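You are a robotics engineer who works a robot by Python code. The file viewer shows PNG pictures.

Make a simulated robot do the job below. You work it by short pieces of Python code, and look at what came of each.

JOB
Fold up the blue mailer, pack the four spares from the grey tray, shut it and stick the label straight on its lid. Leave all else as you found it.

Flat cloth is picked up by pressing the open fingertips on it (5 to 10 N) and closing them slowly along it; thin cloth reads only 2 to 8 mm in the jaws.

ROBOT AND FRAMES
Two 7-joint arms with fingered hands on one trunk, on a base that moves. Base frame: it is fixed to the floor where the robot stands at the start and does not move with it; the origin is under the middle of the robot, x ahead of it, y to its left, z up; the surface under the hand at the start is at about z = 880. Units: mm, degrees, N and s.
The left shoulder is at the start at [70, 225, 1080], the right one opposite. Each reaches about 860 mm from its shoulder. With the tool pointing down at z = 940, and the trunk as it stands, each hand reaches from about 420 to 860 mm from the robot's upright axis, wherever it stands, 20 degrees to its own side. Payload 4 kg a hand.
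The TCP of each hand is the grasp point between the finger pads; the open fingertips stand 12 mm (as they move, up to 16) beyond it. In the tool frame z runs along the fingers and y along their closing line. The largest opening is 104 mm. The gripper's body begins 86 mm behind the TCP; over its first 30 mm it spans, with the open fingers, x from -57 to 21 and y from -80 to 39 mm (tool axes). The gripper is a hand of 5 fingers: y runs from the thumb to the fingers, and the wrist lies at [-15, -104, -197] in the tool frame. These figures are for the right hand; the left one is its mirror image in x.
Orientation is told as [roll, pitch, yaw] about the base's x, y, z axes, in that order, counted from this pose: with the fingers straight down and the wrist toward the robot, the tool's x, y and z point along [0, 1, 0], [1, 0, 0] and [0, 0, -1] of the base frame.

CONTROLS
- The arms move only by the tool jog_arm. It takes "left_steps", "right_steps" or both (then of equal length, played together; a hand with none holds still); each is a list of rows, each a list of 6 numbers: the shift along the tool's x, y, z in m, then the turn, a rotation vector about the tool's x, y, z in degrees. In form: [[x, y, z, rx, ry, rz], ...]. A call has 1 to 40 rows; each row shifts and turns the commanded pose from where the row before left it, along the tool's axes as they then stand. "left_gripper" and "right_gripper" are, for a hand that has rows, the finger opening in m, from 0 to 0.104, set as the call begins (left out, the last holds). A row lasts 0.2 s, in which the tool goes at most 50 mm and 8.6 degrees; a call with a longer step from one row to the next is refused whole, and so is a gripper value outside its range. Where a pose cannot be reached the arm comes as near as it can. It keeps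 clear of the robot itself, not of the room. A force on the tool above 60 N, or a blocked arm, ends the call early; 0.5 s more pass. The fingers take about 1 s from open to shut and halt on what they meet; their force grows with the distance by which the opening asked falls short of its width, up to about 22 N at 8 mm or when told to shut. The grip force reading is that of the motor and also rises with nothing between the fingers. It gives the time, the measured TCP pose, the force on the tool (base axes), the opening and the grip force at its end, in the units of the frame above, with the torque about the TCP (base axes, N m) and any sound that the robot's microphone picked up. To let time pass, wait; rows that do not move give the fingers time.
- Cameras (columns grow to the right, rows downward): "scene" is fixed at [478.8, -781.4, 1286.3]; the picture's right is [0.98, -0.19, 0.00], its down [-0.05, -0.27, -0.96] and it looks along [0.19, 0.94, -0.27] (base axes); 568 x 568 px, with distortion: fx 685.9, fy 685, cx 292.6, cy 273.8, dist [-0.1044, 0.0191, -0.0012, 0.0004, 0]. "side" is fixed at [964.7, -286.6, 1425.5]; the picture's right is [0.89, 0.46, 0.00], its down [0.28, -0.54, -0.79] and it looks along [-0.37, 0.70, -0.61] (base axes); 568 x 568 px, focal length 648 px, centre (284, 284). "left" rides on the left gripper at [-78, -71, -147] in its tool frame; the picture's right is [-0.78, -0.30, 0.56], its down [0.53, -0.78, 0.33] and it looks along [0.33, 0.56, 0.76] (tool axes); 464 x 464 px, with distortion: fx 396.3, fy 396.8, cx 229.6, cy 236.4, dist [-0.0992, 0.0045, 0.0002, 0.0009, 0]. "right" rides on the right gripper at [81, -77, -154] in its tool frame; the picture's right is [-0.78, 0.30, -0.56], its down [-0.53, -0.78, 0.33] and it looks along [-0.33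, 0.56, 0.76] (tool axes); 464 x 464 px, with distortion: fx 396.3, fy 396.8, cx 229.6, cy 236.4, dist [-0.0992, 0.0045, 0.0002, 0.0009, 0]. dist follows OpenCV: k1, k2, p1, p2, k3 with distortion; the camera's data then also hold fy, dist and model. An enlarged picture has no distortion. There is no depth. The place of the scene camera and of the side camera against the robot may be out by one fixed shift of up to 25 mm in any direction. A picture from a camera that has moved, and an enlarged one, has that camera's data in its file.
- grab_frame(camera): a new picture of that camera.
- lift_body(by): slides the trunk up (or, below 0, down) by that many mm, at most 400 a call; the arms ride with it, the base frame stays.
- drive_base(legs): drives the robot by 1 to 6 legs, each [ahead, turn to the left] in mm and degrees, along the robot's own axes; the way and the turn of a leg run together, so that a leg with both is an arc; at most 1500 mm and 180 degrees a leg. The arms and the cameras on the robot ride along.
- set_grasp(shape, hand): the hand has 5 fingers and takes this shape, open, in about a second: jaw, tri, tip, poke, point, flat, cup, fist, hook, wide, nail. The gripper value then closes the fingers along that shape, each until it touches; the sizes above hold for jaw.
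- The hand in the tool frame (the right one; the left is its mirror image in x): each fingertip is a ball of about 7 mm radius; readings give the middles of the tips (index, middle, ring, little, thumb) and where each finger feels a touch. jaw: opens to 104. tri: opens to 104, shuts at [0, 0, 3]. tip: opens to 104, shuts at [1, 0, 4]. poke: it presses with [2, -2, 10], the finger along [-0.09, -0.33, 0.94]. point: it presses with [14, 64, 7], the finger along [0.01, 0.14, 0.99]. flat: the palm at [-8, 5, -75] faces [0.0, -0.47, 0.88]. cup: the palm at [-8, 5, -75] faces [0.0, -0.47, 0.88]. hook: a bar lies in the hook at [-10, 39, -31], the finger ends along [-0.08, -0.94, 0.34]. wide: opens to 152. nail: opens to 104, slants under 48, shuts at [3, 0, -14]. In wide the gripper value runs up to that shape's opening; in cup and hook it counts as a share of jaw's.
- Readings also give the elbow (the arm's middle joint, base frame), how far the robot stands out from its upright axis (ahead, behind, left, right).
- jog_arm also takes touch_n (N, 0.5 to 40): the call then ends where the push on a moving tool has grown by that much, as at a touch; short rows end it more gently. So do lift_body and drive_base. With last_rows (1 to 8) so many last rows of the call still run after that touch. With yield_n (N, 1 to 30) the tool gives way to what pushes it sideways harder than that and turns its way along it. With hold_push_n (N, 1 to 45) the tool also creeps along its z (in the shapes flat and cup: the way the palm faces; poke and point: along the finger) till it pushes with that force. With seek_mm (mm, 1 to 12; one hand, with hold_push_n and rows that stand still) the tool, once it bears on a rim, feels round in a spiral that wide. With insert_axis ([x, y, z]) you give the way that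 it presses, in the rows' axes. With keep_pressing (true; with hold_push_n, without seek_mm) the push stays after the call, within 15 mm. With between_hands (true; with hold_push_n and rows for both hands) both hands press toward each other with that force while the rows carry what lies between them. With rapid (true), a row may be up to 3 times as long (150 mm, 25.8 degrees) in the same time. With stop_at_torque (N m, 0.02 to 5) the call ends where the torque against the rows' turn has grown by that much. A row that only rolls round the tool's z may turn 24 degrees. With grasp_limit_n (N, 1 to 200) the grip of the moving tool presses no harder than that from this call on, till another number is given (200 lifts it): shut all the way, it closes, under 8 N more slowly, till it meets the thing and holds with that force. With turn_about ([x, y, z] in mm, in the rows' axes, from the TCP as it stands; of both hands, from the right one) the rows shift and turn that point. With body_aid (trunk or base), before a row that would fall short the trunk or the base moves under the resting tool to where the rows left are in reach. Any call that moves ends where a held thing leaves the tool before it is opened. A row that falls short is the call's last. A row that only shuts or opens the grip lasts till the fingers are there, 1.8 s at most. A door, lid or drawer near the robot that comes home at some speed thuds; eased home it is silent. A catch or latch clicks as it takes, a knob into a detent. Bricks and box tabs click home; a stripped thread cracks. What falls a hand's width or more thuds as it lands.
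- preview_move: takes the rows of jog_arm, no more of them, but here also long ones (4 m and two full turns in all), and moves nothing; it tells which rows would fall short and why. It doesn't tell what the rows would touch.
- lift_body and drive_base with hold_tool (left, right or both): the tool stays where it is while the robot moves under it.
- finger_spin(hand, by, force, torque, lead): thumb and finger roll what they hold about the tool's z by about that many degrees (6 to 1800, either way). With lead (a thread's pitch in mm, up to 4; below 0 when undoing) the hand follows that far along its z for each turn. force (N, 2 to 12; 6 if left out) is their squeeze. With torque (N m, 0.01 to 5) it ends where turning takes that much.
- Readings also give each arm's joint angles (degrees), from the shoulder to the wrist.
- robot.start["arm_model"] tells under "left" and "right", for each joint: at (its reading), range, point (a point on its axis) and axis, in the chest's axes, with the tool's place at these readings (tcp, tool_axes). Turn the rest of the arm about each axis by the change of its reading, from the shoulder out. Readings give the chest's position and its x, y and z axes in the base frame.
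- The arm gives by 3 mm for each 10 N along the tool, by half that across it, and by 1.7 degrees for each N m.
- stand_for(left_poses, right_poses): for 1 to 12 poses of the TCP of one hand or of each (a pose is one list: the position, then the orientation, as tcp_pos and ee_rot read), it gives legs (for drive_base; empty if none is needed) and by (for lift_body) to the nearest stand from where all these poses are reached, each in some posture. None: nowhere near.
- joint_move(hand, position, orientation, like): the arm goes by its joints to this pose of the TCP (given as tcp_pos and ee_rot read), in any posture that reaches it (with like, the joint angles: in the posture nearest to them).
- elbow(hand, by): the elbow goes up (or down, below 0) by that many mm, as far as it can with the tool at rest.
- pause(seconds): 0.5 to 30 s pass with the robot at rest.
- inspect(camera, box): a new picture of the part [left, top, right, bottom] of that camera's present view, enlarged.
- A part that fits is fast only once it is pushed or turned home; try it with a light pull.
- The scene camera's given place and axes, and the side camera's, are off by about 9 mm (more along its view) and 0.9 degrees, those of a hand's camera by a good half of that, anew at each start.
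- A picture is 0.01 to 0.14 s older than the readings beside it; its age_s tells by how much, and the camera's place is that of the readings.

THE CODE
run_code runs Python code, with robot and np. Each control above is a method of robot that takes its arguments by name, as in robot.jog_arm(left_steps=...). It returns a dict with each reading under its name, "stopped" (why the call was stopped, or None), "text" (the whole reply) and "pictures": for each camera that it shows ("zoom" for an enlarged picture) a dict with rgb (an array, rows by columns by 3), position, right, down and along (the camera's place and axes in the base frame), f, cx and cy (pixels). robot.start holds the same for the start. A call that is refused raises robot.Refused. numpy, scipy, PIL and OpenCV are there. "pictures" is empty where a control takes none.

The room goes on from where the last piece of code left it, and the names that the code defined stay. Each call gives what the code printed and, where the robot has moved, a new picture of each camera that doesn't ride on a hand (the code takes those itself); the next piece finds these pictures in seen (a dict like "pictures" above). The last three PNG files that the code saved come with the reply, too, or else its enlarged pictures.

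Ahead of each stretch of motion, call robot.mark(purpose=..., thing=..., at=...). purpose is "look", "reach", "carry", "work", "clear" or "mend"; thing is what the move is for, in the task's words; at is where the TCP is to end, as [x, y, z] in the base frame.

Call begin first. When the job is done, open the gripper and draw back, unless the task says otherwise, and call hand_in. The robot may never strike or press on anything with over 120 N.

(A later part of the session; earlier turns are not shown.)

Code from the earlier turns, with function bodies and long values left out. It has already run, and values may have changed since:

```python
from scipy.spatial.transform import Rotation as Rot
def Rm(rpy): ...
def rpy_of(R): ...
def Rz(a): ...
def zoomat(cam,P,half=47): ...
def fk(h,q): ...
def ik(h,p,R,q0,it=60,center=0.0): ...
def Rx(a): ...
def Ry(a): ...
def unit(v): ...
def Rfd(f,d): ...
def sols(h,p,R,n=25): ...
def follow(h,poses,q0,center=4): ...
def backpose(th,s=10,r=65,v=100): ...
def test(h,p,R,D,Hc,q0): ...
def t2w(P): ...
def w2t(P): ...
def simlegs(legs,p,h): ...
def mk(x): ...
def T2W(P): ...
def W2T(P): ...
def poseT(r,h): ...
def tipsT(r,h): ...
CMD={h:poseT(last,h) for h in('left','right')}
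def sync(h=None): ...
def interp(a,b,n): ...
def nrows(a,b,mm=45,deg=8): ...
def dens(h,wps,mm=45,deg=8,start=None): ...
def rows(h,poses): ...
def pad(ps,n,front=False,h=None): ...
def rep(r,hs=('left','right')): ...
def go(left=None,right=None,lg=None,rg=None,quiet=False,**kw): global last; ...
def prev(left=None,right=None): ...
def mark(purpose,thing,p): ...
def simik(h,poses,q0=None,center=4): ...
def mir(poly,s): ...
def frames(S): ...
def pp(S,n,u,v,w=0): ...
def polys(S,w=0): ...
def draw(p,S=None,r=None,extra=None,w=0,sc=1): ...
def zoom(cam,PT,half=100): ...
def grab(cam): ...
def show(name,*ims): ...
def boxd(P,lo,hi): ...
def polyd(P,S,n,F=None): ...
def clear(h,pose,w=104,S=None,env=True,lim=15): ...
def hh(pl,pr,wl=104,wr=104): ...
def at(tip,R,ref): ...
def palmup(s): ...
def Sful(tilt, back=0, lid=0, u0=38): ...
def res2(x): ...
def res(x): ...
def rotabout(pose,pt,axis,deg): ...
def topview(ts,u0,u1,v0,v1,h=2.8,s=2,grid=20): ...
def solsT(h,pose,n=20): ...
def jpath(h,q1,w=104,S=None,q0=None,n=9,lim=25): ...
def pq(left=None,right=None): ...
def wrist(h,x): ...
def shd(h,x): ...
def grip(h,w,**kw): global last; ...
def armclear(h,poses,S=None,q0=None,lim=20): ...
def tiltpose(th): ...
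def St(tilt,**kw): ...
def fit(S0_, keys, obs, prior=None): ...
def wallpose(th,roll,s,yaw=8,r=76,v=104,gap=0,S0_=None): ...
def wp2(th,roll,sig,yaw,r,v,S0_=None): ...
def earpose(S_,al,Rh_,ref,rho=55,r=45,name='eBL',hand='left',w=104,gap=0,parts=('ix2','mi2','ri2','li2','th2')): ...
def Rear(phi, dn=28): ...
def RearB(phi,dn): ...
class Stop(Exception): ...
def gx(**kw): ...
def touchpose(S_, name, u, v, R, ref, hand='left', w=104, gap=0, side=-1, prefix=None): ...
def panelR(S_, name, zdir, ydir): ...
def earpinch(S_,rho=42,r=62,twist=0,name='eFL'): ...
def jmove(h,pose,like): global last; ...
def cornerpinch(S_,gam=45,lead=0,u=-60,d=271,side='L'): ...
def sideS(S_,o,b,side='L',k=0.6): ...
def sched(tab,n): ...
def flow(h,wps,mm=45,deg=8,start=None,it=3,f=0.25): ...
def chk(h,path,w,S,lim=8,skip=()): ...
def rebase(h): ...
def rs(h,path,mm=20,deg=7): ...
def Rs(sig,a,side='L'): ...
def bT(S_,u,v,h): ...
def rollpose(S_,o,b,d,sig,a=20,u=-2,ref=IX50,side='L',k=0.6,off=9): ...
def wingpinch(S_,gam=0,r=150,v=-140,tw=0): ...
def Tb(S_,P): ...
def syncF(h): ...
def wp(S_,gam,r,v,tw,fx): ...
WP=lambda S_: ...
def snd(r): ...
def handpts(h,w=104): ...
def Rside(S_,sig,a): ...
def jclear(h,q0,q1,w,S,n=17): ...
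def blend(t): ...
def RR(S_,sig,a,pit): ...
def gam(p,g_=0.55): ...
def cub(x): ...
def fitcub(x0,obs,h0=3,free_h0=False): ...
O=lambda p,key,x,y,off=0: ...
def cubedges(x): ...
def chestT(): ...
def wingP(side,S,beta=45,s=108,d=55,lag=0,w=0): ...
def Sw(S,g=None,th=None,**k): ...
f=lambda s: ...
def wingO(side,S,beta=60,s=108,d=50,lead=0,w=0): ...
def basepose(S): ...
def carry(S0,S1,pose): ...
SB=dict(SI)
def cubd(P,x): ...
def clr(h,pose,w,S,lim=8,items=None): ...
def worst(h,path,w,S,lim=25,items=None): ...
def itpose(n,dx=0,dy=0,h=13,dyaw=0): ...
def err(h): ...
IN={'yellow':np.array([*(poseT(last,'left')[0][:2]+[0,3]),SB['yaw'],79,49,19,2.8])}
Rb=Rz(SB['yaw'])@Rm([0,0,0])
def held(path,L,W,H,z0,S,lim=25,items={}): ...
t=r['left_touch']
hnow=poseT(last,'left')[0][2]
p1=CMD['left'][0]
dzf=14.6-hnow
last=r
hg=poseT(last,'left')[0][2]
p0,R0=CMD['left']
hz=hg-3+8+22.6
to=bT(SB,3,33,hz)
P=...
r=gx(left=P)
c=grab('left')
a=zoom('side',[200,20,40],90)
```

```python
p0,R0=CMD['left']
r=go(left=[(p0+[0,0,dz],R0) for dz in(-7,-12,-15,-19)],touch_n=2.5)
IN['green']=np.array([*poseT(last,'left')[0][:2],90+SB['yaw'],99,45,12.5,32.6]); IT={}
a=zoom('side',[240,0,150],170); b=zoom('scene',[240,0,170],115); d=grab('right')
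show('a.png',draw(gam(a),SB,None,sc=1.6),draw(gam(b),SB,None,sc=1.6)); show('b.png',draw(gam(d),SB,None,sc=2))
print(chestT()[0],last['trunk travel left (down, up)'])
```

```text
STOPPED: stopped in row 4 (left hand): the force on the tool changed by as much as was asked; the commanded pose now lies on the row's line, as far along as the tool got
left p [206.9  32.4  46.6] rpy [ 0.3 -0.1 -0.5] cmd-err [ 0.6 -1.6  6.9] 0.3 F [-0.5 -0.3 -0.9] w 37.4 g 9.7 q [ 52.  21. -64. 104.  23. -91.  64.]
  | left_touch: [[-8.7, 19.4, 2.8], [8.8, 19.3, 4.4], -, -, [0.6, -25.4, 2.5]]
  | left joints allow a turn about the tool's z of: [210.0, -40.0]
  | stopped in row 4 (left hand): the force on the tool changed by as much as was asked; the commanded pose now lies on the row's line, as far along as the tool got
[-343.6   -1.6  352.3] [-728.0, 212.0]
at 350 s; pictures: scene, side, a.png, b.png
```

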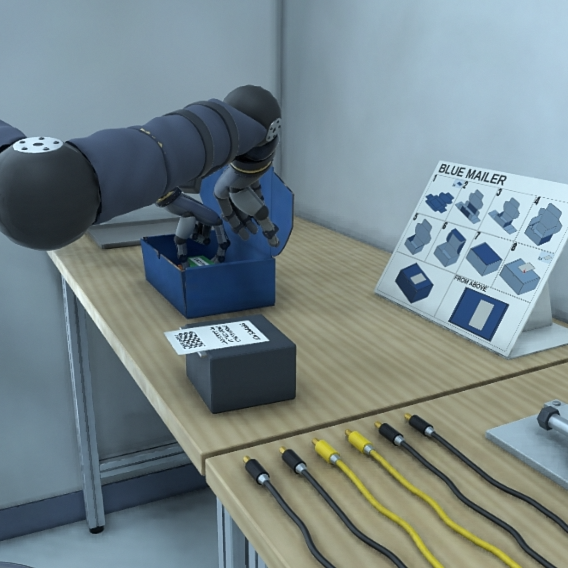

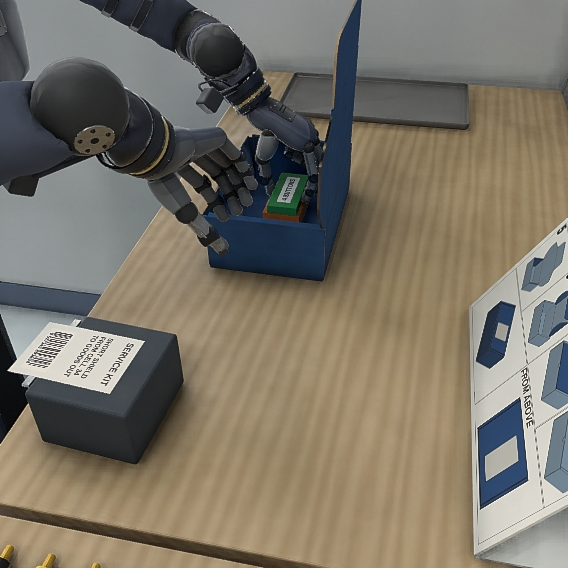

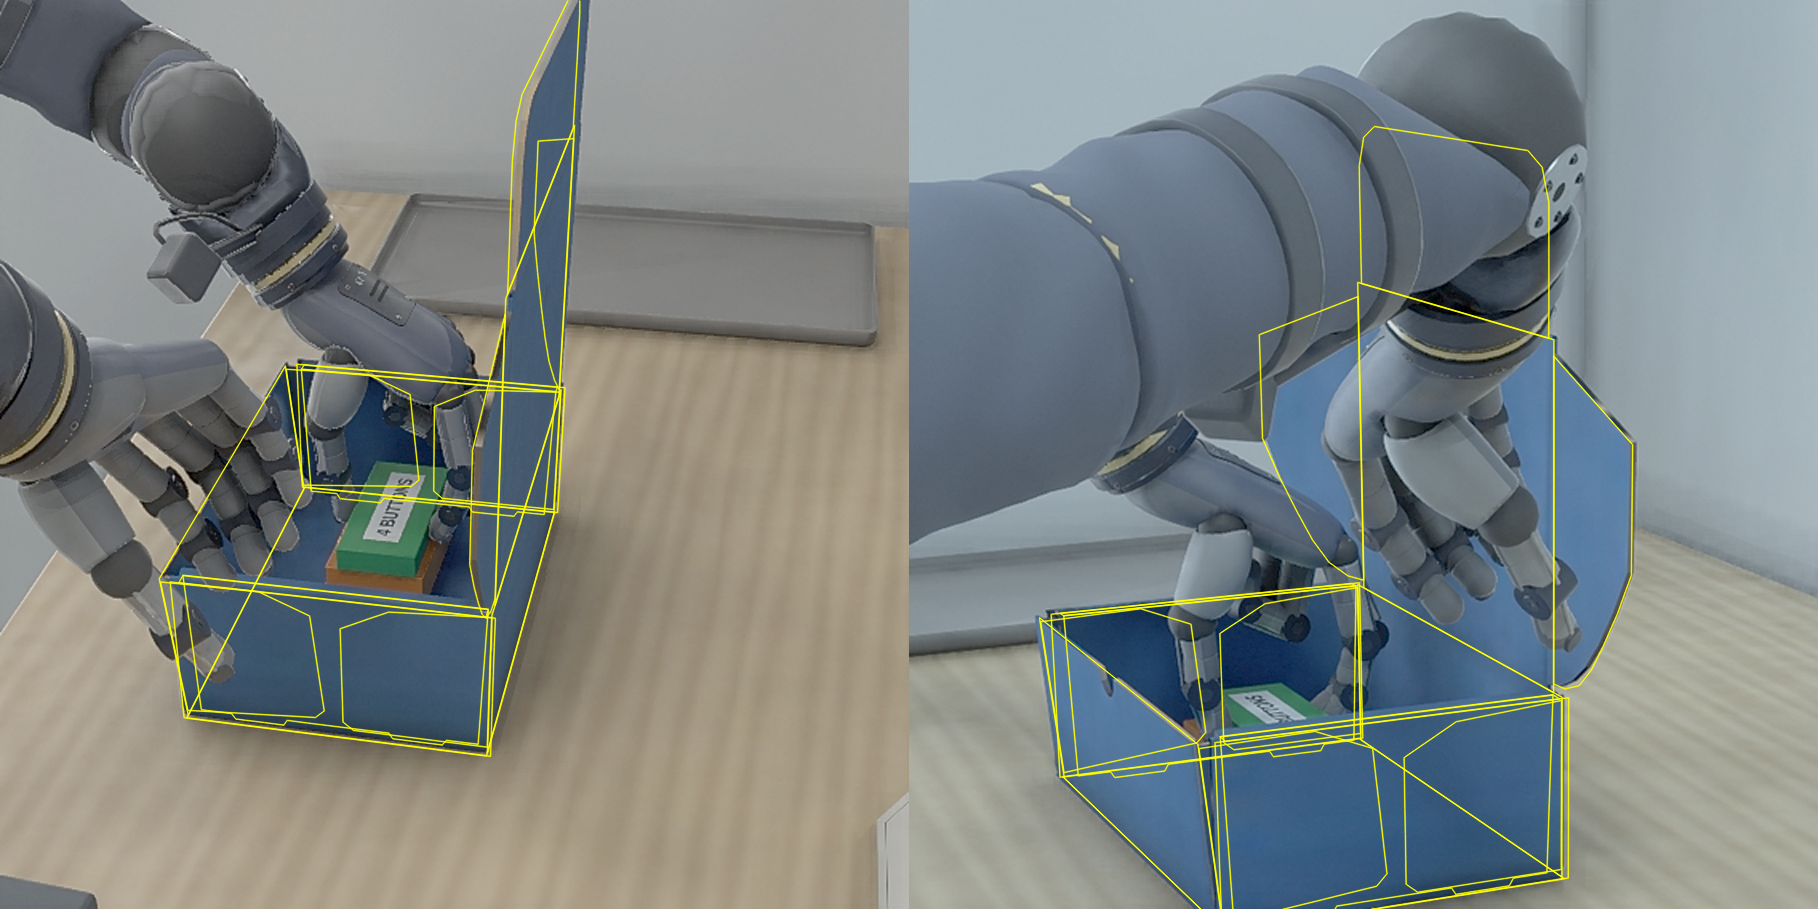

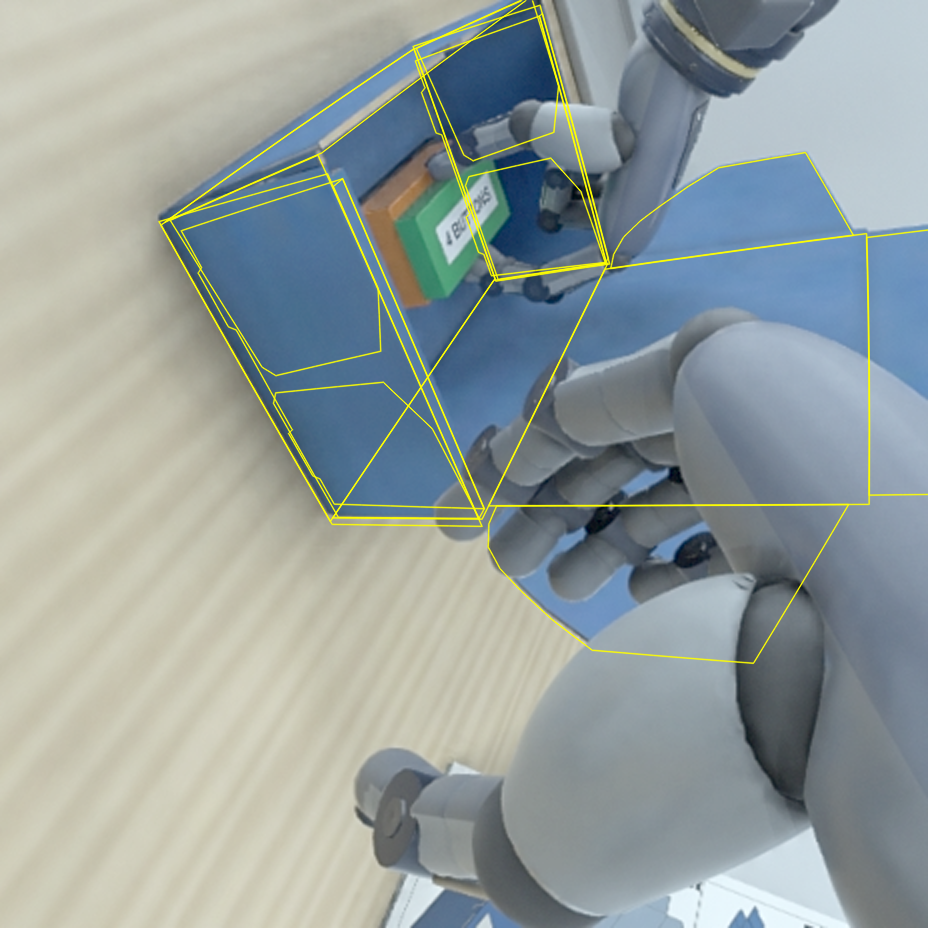

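```python
SB.update(u=202.7,v=1.7,yaw=-0.4,back=89,wR=0,wL=22,lid=0,flap=0)
BETA,SS,DD=64,107,49
def WP(side,g,th,S=None,**k): return wingO(side,Sw(S or SB,g,th),BETA,SS,DD,**k)
def back(x,d): return (x[0]-x[1][:,2]*d,x[1])
G0=30
gL,gR=WP('L',G0,0),WP('R',G0,0)
pl,Rl=CMD['left']; pr,Rr=CMD['right']
print(gL[0].round(),rpy_of(gL[1]).round(),gR[0].round(),rpy_of(gR[1]).round(),shd('left',gL),shd('right',gR))
AL=[(pl,Rl)]*2+flow('left',[(pl+[-8,0,85],Rl),([170,120,190],Rm([10,0,-60])),(back(gL,75)[0]+[-25,10,0],Rz(22)@gL[1]),back(gL,58)],45,8.4)
AR=flow('right',[(back(gR,75)[0]+[-20,-20,0],Rz(-15)@gR[1]),back(gR,58)],25,4)
DL=[back(gL,d) for d in(36,16,4,0)]; DR=[back(gR,d) for d in(36,16,4,0)]
seq=[(g,0) for g in np.linspace(G0,97,10)[1:]]+[(97,t) for t in np.linspace(0,53,9)[1:]]
FL=[WP('L',g,t) for g,t in seq]; FR=[WP('R',g,t) for g,t in seq]
print(len(AL),len(AR),worst('left',AL[2:],60,SB,lim=20,items=IN),worst('right',AR,86,SB,lim=20,items=IN))
print(worst('left',DL,60,SB,lim=15),worst('right',DR,86,SB,lim=15))
for (g,t),x,y in list(zip(seq,FL,FR))[::2]:
    S=Sw(SB,g,t); print(round(g),round(t),{k_:v for k_,v in clr('left',x,4,S,lim=14,items=IN).items() if k_!='wL'},shd('left',x))
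for h,P in(('left',AL+DL+FL),('right',AR+DR+FR)):
    o=simik(h,P); print([np.round(x[0]).astype(int).tolist() for x in o[-21::4]]); print(armclear(h,P,None,lim=50))
print(armclear('left',AL+DL,SB,lim=40),armclear('right',AR+DR,SB,lim=40))
n=max(len(AL),len(AR)); print(pq(left=pad(AL,n)+DL+FL[:9],right=pad(AR,n)+DR+FR[:9]))
print(pq(left=AL[1::2]+[AL[-1]]+DL[-1:]+FL,right=pad(AR,n)[1::2]+[AR[-1]]+DR[-1:]+FR))
```

```text
[261. 155. 191.] [  25.   -1. -150.] [ 258. -152.  191.] [-25.  -1. 150.] 593 590
22 13 {'lid': (17, 'mi0', 0)} {}
{} {'wR': (3, 'th1', 3)}
37 0 {'lid': (11, 'li2')} 573
52 0 {'lid': (11, 'li2')} 532
67 0 {'lid': (11, 'li2')} 491
82 0 {'lid': (9, 'li2')} 456
97 0 {'lid': (6, 'li2'), 'flap': (10, 'li1')} 429
97 13 {'lid': (6, 'li2'), 'flap': (10, 'li1')} 365
97 26 {'lid': (6, 'li2'), 'flap': (10, 'li1')} 318
97 40 {'lid': (6, 'li2'), 'flap': (10, 'li1')} 299
97 53 {'lid': (6, 'li2'), 'flap': (10, 'li1')} 314
left ik maxerr 0.0 min margin 7 end q [ 31.  55. -67. 129. -33. -33.   6.] min elbow h 173
[[88, 31, -72, 53, 124, -105, -126], [84, 33, -73, 60, 123, -95, -120], [79, 44, -69, 87, 112, -70, -83], [82, 46, -75, 103, 85, -56, -35], [67, 56, -77, 128, 34, -42, -13], [31, 55, -67, 129, -33, -33, 6]]
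{}
right ik maxerr 0.0 min margin 5 end q [  -6.   17.  -17.  129. -151.   34.   90.] min elbow h 34
[[95, 32, -89, 55, -44, 99, 51], [94, 34, -94, 62, -42, 87, 56], [96, 45, -95, 88, -53, 58, 92], [104, 45, -105, 103, -85, 40, 148], [53, 51, -61, 128, -144, 50, 158], [-6, 17, -17, 129, -151, 34, 90]]
{}
{} {}
every row is in reach
every row is in reach
at 350 s; pictures: scene, side
```

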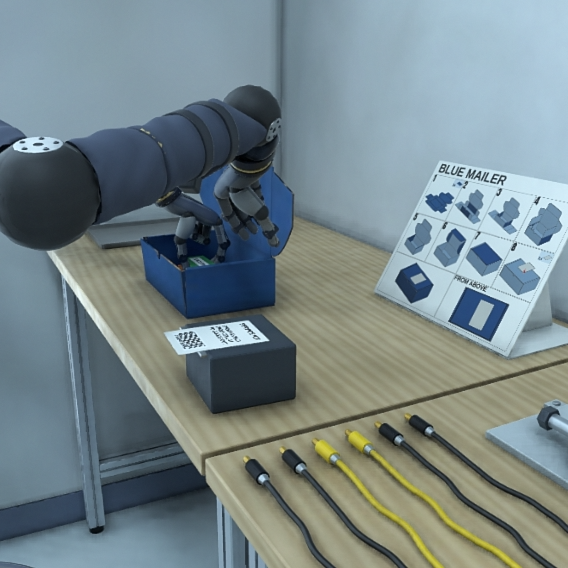

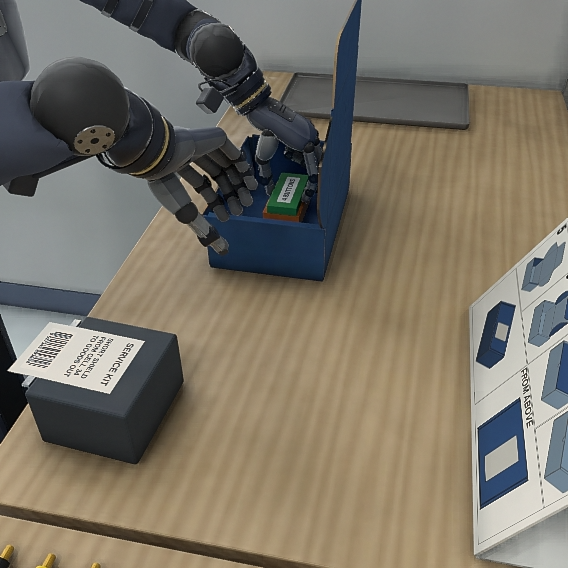

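```python
G0=28
gL,gR=WP('L',G0,0),WP('R',G0,0)
AL=[(pl,Rl)]*2+flow('left',[(pl+[-8,0,85],Rl),([170,120,190],Rm([10,0,-60])),(back(gL,65)[0]+[-25,10,0],Rz(22)@gL[1]),back(gL,45)],45,8.4)
AR=flow('right',[(back(gR,80)[0]+[-25,-20,0],Rz(-15)@gR[1]),back(gR,45)],12,3.2)
AR=[CMD['right']]*(len(AL)-len(AR))+AR
DL=[back(gL,d) for d in(28,12,3,0)]; DR=[back(gR,d) for d in(28,12,3,0)]
print(len(AL),len(AR),worst('left',AL[2:],60,SB,lim=20,items=IN),worst('right',AR,92,SB,lim=20,items=IN),worst('left',DL,60,SB,lim=15),worst('right',DR,92,SB,lim=15))
print(pq(left=AL+DL,right=AR+DR))
mark('reach',"the wings of the mailer's lid",gL[0])
r=gx(left=AL,right=AR,lg=60,rg=92); print(W2T(r['left_elbow']).round(),W2T(r['right_elbow']).round())
c=grab('left'); d=grab('right'); a=zoom('side',[240,0,170],190); b=zoom('scene',[240,0,190],115)
show('a.png',draw(gam(c),SB,last,sc=1.8),draw(gam(d),SB,last,sc=1.8)); show('b.png',draw(gam(a),SB,last,sc=1.4),draw(gam(b),SB,last,sc=1.4))
```

```text
22 22 {'lid': (17, 'mi0', 0)} {} {} {'wR': (7, 'th1', 3)}
every row is in reach
left p [255.6 174.3 232.2] rpy [  25.4   -0.9 -152.5] cmd-err [1.9 1.4 0.4] 0.2 F [ 0.  -0.3  0.6] w 60.9 g 0.0 q [  84.   28.  -59.   50.  114. -113. -126.]
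right p [ 249.6 -172.2  231.6] rpy [-25.7  -0.8 151.5] cmd-err [-1.7 -1.9 -0.2] 0.2 F [-0.7  0.2  0.4] w 90.6 g 0.0 q [ 83.  28. -60.  53. -64. 111.  56.]
  | left joints allow a turn about the tool's z of: [50.0, -280.0]
  | right joints allow a turn about the tool's z of: [100.0, -230.0]
[ 24. 361. 331.] [  22. -368.  330.]
at 356 s; pictures: scene, side, a.png, b.png
```

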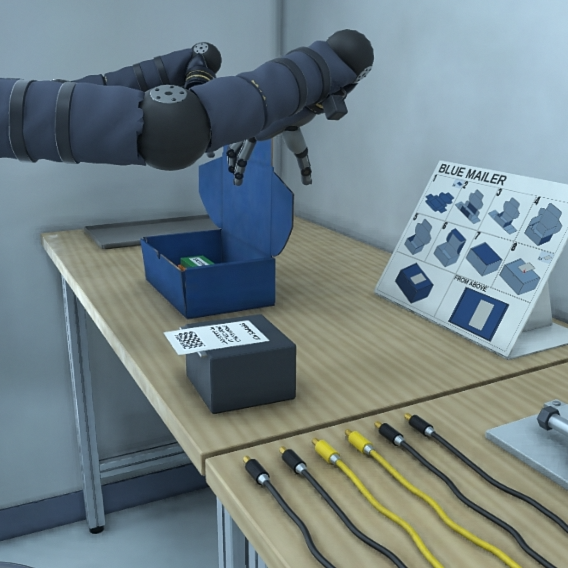

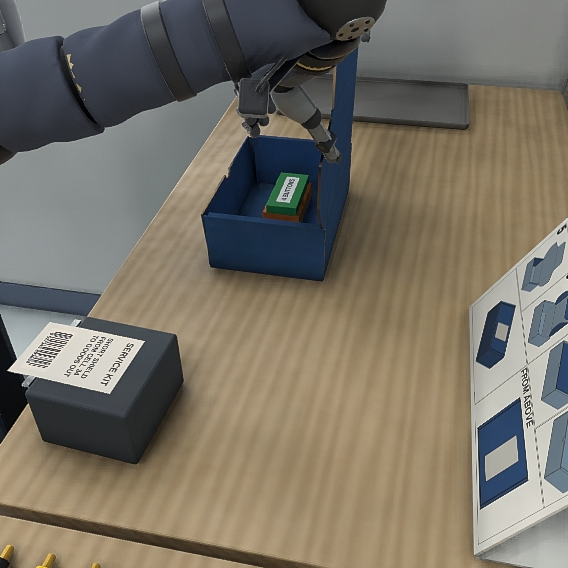

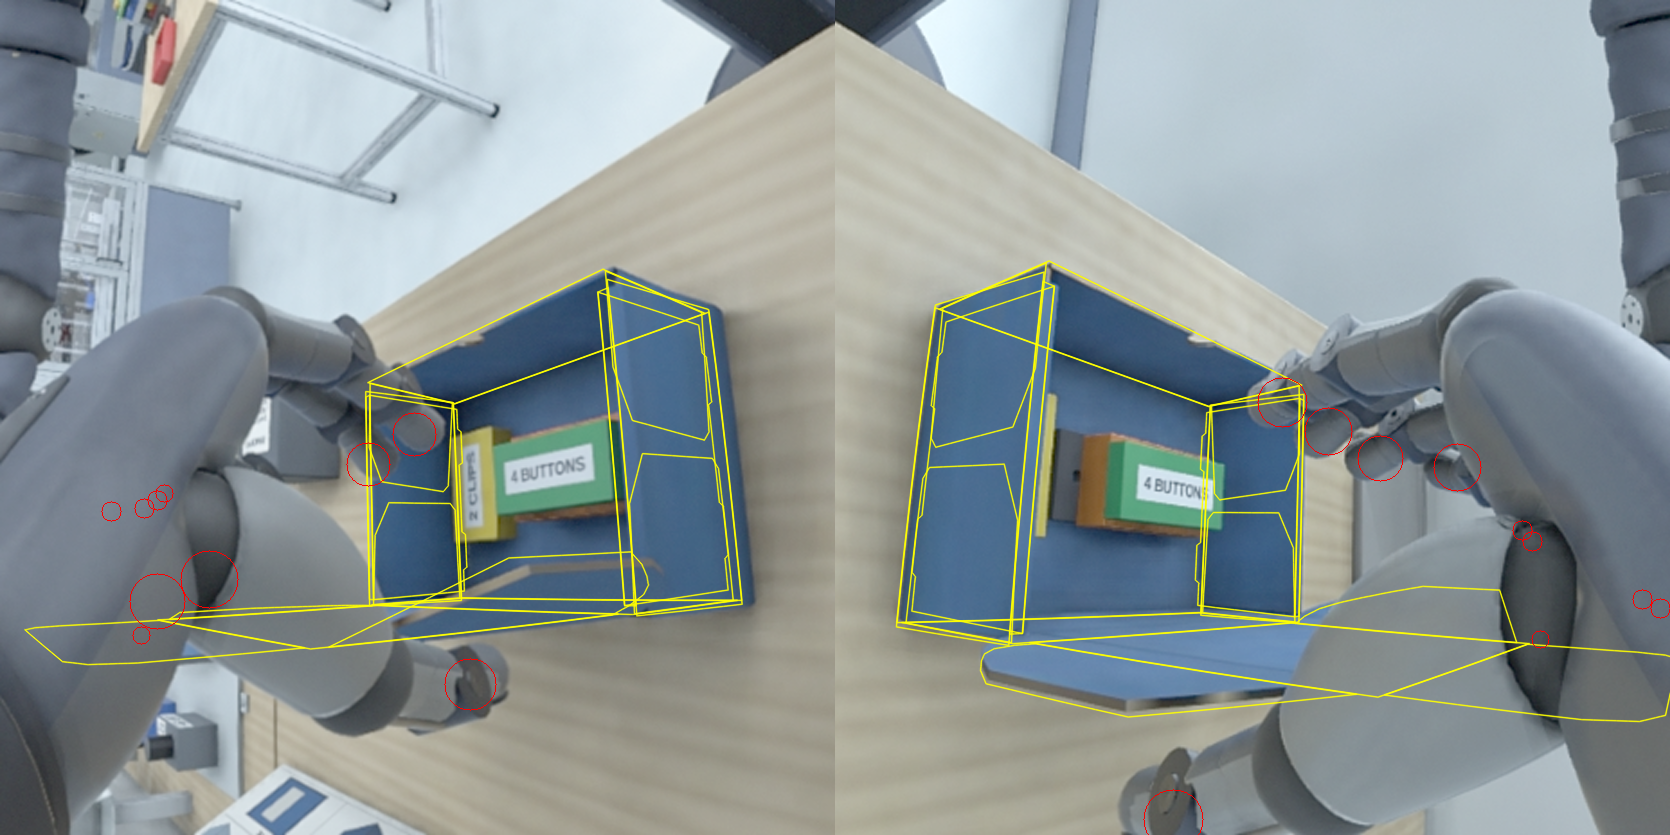

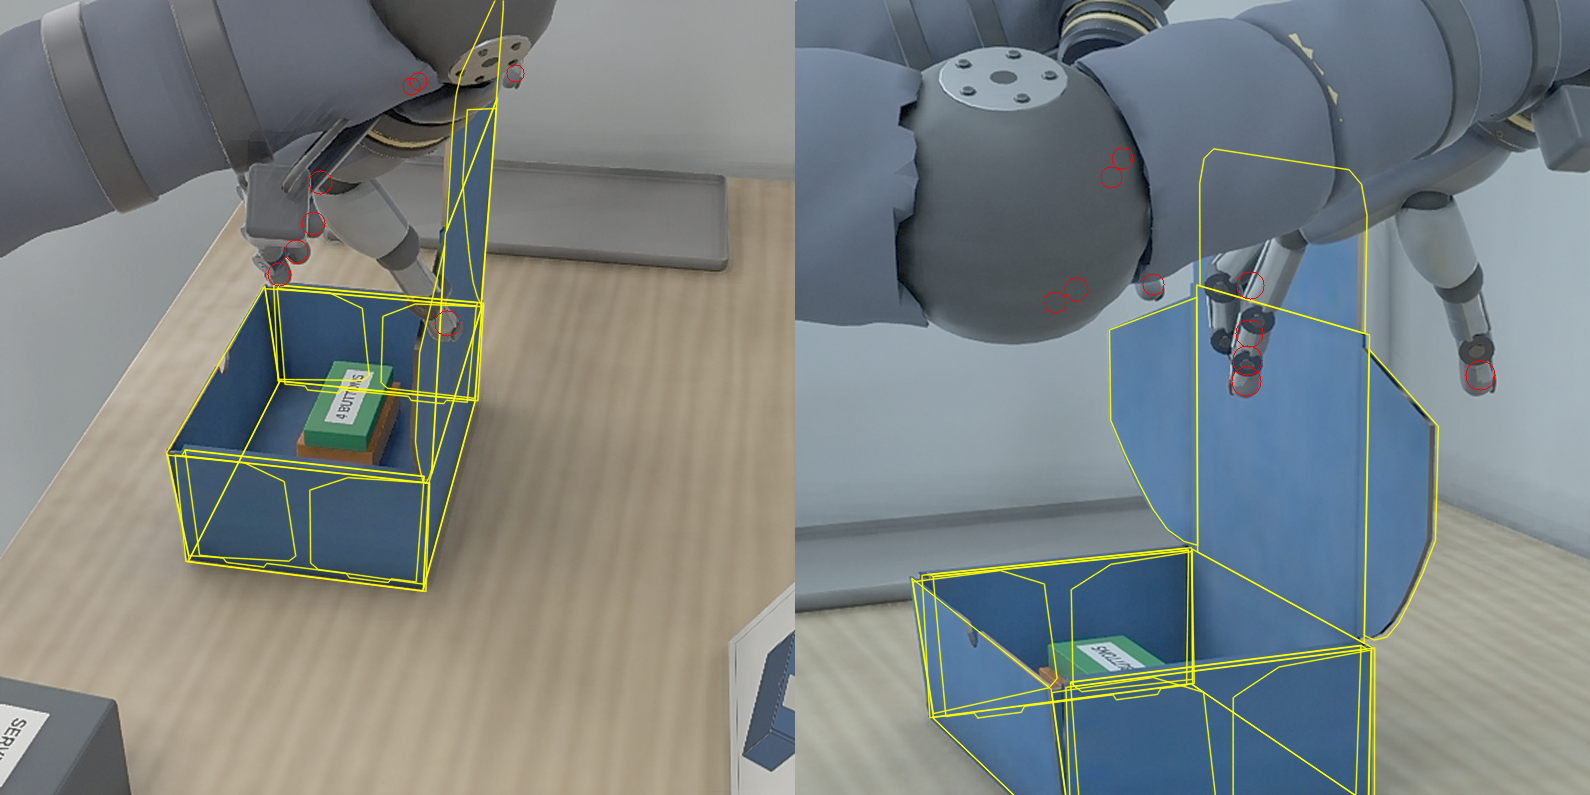

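```python
eL,eR=err('left'),err('right')
sh=lambda P,e:[(x[0]-e,x[1]) for x in P]
r=gx(left=sh(DL,eL*0.7),right=sh(DR,eR*0.7))
r=go(left=[CMD['left']]*6,right=[CMD['right']]*6,lg=0,rg=0,grasp_limit_n=200)
c=grab('left'); d=grab('right'); a=zoom('side',[240,0,170],190); b=zoom('scene',[240,0,190],115)
S=Sw(SB,G0,0)
show('a.png',draw(gam(c),S,last,sc=1.8),draw(gam(d),S,last,sc=1.8)); show('b.png',draw(gam(a),S,None,sc=1.4),draw(gam(b),S,None,sc=1.4))
```

```text
left p [260.8 156.5 191. ] rpy [  25.4   -1.  -152.4] cmd-err [0.1 2.  0.1] 0.2 F [-0.4  0.  -0.3] w 60.9 g 0.1 q [  81.   26.  -62.   49.  114. -108. -129.]
right p [ 260.9 -152.8  190.6] rpy [-25.7  -0.8 151.5] cmd-err [-0.2 -1.3 -0.7] 0.2 F [-0.5  0.2 -0.2] w 90.6 g 0.2 q [ 80.  26. -62.  51. -66. 107.  53.]
  | left joints allow a turn about the tool's z of: [50.0, -110.0]
  | right joints allow a turn about the tool's z of: [100.0, -230.0]
left p [260.9 156.5 191.2] rpy [  25.3   -1.  -152.5] cmd-err [0.2 1.9 0.3] 0.3 F [ 1.2 -1.1  0.6] w 0.0 g 22.2 q [  81.   26.  -62.   49.  114. -109. -129.]
right p [ 260.4 -152.7  190.7] rpy [-25.6  -0.7 151.9] cmd-err [-0.7 -1.1 -0.6] 0.3 F [-1.8  1.9  0.2] w 0.1 g 22.0 q [ 81.  26. -62.  51. -66. 107.  53.]
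  | left_touch: [[-7.4, -3.2, 3.7], [8.2, -2.4, 3.2], -, -, [0.1, -6.3, 1.6]]
  | right_touch: [[5.1, -10.7, 2.2], [-14.3, -4.8, 5.2], [-27.1, -0.8, -1.5], [-45.0, -1.0, -11.3], [0.5, -11.8, 2.6]]
  | left joints allow a turn about the tool's z of: [50.0, -110.0]
  | right joints allow a turn about the tool's z of: [100.0, -230.0]
at 363 s; pictures: scene, side, a.png, b.png
```

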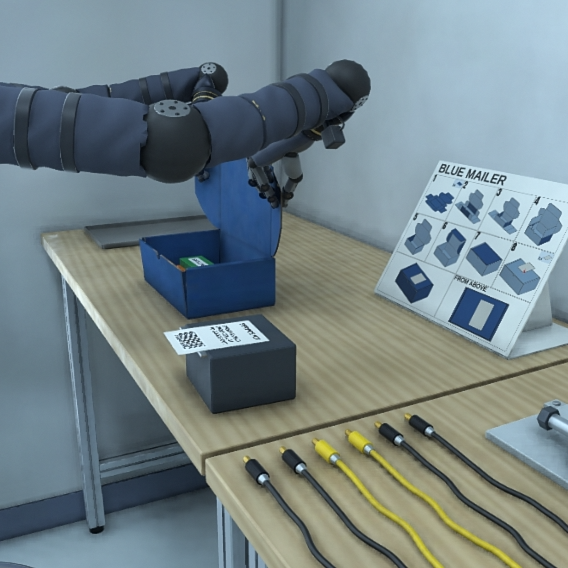

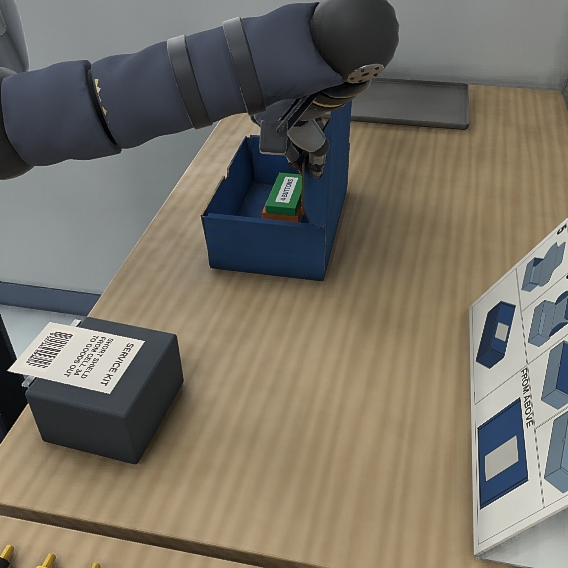

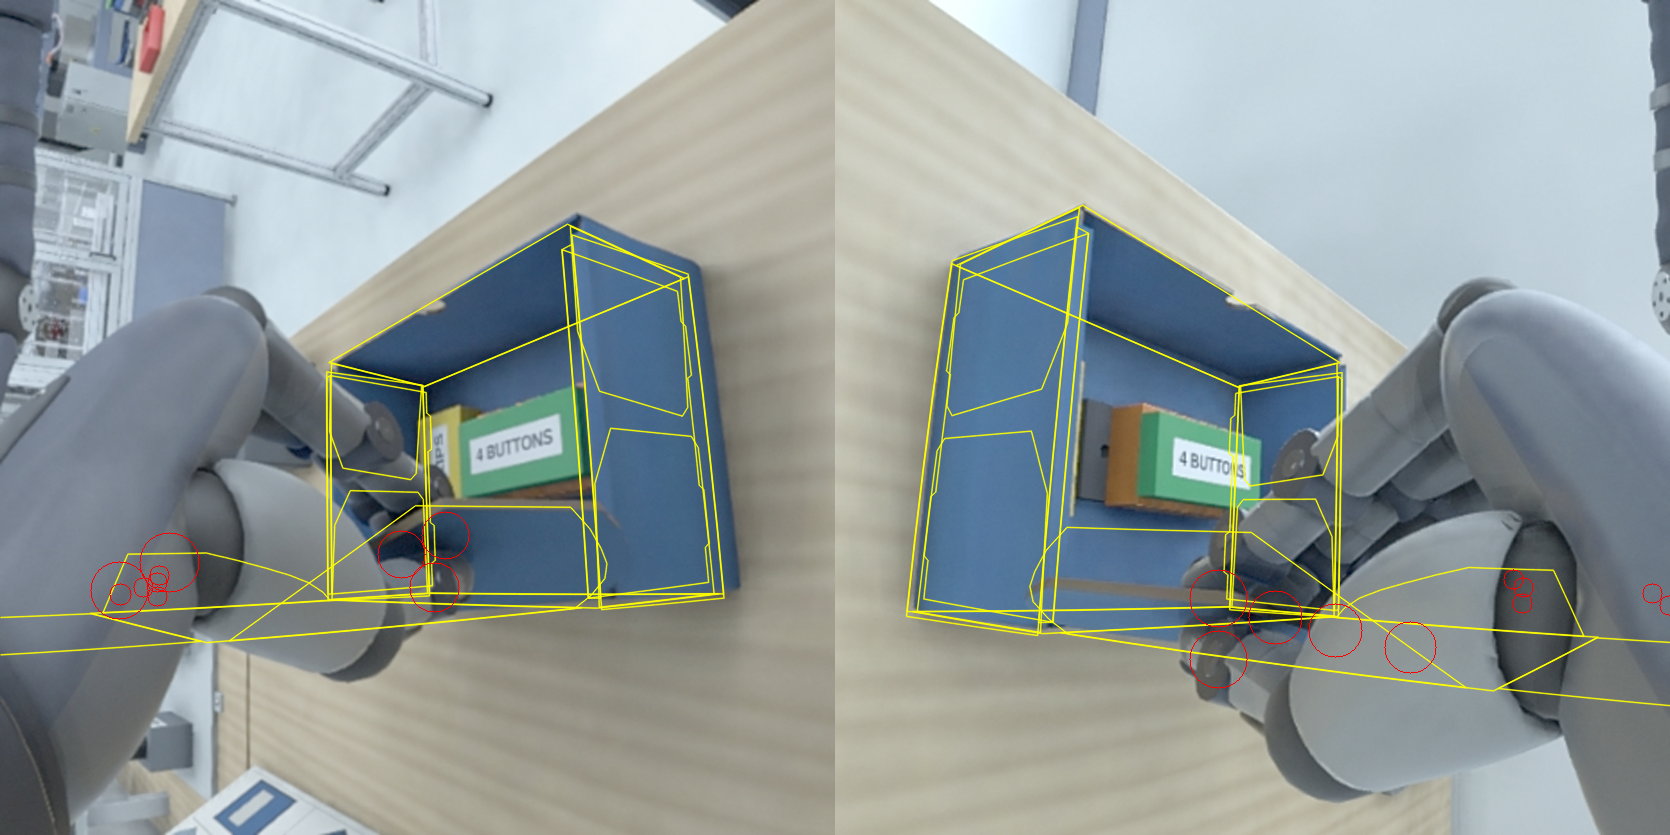

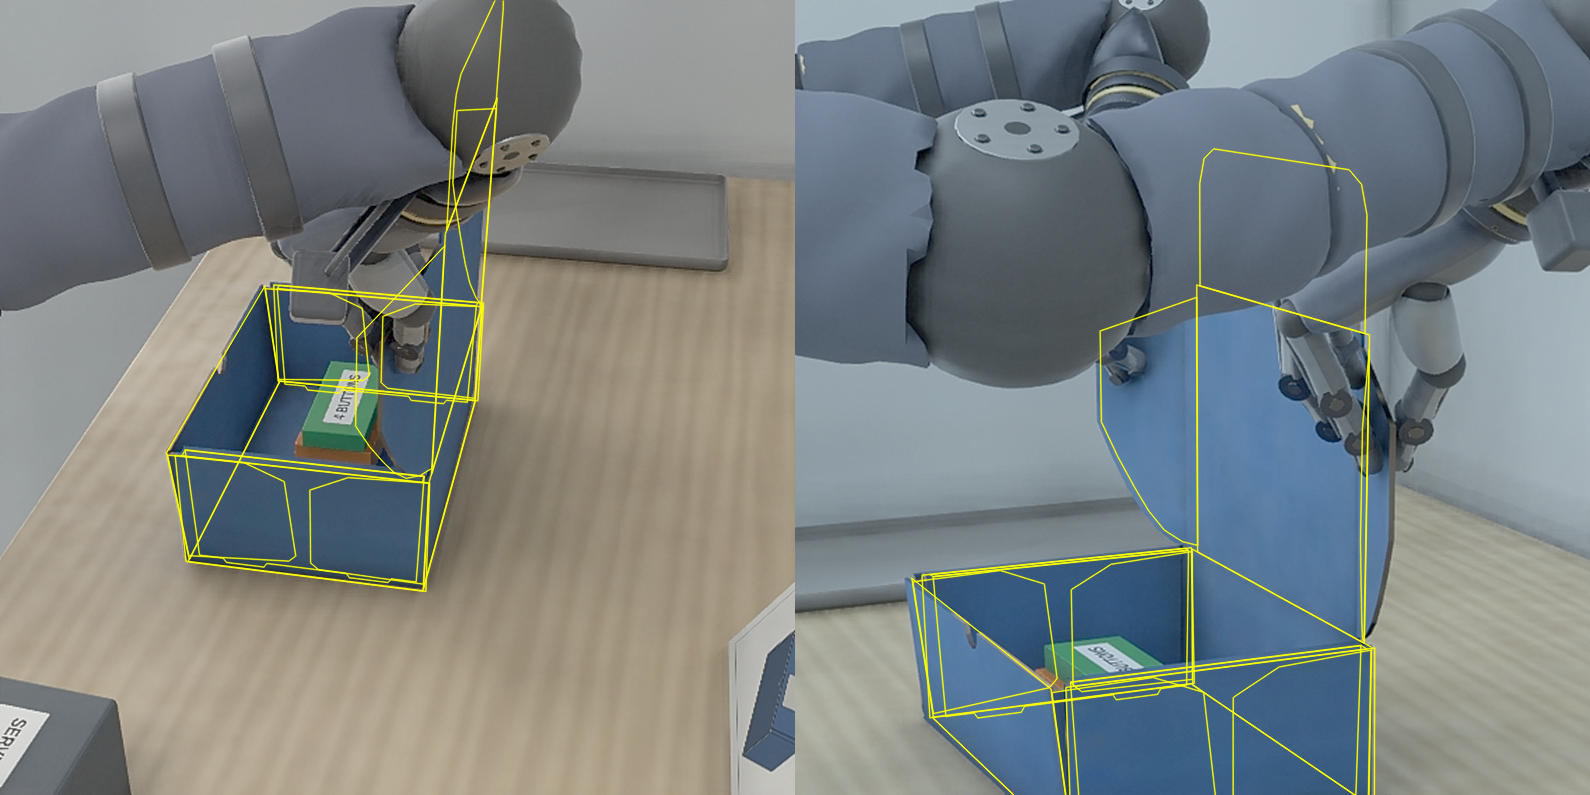

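```python
def thumbinfo(h,S):
    p,R=poseT(last,h); t=np.array(last[h+'_touch'][4],float); P=p+R@t
    Rl_,tl=frames(S)['lid']; q=Rl_.T@(P-tl); sg=1 if h=='left' else -1
    dv=sg*q[1]-110.94; dw=q[2]
    return t,q[0]-160.4,np.hypot(dv,dw),np.degrees(np.arctan2(dw,dv))+np.degrees(1.4/np.hypot(dv,dw))
for h in('left','right'): print(h,thumbinfo(h,Sw(SB,None,1.5)))
TI={h:thumbinfo(h,Sw(SB,None,1.5)) for h in('left','right')}
def WT(h,g,th,lead=0,S=None,ti=None):
    t,s,d,_=(ti or TI)[h]; side='L' if h=='left' else 'R'
    P_,R_=wingO(side,Sw(S or SB,g,th),BETA,s,d,lead=lead,w=-1.4)
    return at(P_,R_,t)
def fold(h,g1,n,th0=1.5,th1=0):
    g0=TI[h][3]; out=[]
    for t in np.linspace(0,1,n+1):
        g=g0+(g1-g0)*t; gh=G0+(g1-G0)*t
        out.append(WT(h,g,th0+(th1-th0)*t,lead=gh-g))
    return out
FL=fold('left',88,9); FR=fold('right',88,9)
for h,F in(('left',FL),('right',FR)): print(h,(F[0][0]-poseT(last,h)[0]).round(1),np.degrees(Rot.from_matrix(F[0][1].T@poseT(last,h)[1]).magnitude()).round(1))
print(pq(left=FL[1:],right=FR[1:]))
mark('work',"the wings of the mailer's lid: fold them in",FL[-1][0])
r=go(left=FL[1:],right=FR[1:])
for h in('left','right'): print(h,thumbinfo(h,Sw(SB,None,0)))
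c=grab('left'); d=grab('right'); a=zoom('side',[240,0,170],190); b=zoom('scene',[240,0,190],115)
S=Sw(SB,88,0)
show('a.png',draw(gam(c),S,last,sc=1.8),draw(gam(d),S,last,sc=1.8)); show('b.png',draw(gam(a),S,None,sc=1.4),draw(gam(b),S,None,sc=1.4))
```

```text
left (array([ 0.1, -6.3,  1.6]), np.float64(106.01095374504413), np.float64(48.972425775685956), np.float64(20.03816555642779))
right (array([  0.5, -11.8,   2.6]), np.float64(104.26320514968037), np.float64(48.77121531152125), np.float64(12.267859319139951))
left [-0.   0.  -0.2] 1.7
right [-0.   0.  -0.2] 1.3
every row is in reach
left p [234.  110.5 192.9] rpy [ 24.9  -0.1 -92.2] cmd-err [-0.9  1.3  0.8] 0.2 F [ 0.8  3.3 -1.6] w 0.0 g 22.1 q [ 77.  45. -68. 100.  92. -61. -50.]
right p [ 232.9 -101.5  190.9] rpy [-25.3  -0.4  91.5] cmd-err [-0.6 -0.7 -0.6] 0.5 F [-0.6 -1.8  2.1] w 0.1 g 21.8 q [ 77.  44. -68. 101. -91.  61. 134.]
  | left_touch: [[-9.5, -4.0, 2.9], [8.7, -3.1, 2.2], -, -, [-2.7, -7.2, 1.9]]
  | right_touch: [[5.3, -8.1, 1.7], [-9.1, -8.0, 3.3], -, -, [1.8, -10.3, 1.6]]
  | left joints allow a turn about the tool's z of: [150.0, -130.0]
  | right joints allow a turn about the tool's z of: [30.0, -330.0]
left (array([-2.7, -7.2,  1.9]), np.float64(105.31842174873631), np.float64(52.44086685924529), np.float64(85.66578673277355))
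right (array([  1.8, -10.3,   1.6]), np.float64(103.92419041803853), np.float64(51.02599841125341), np.float64(88.90595340096816))
at 365 s; pictures: scene, side, a.png, b.png
```

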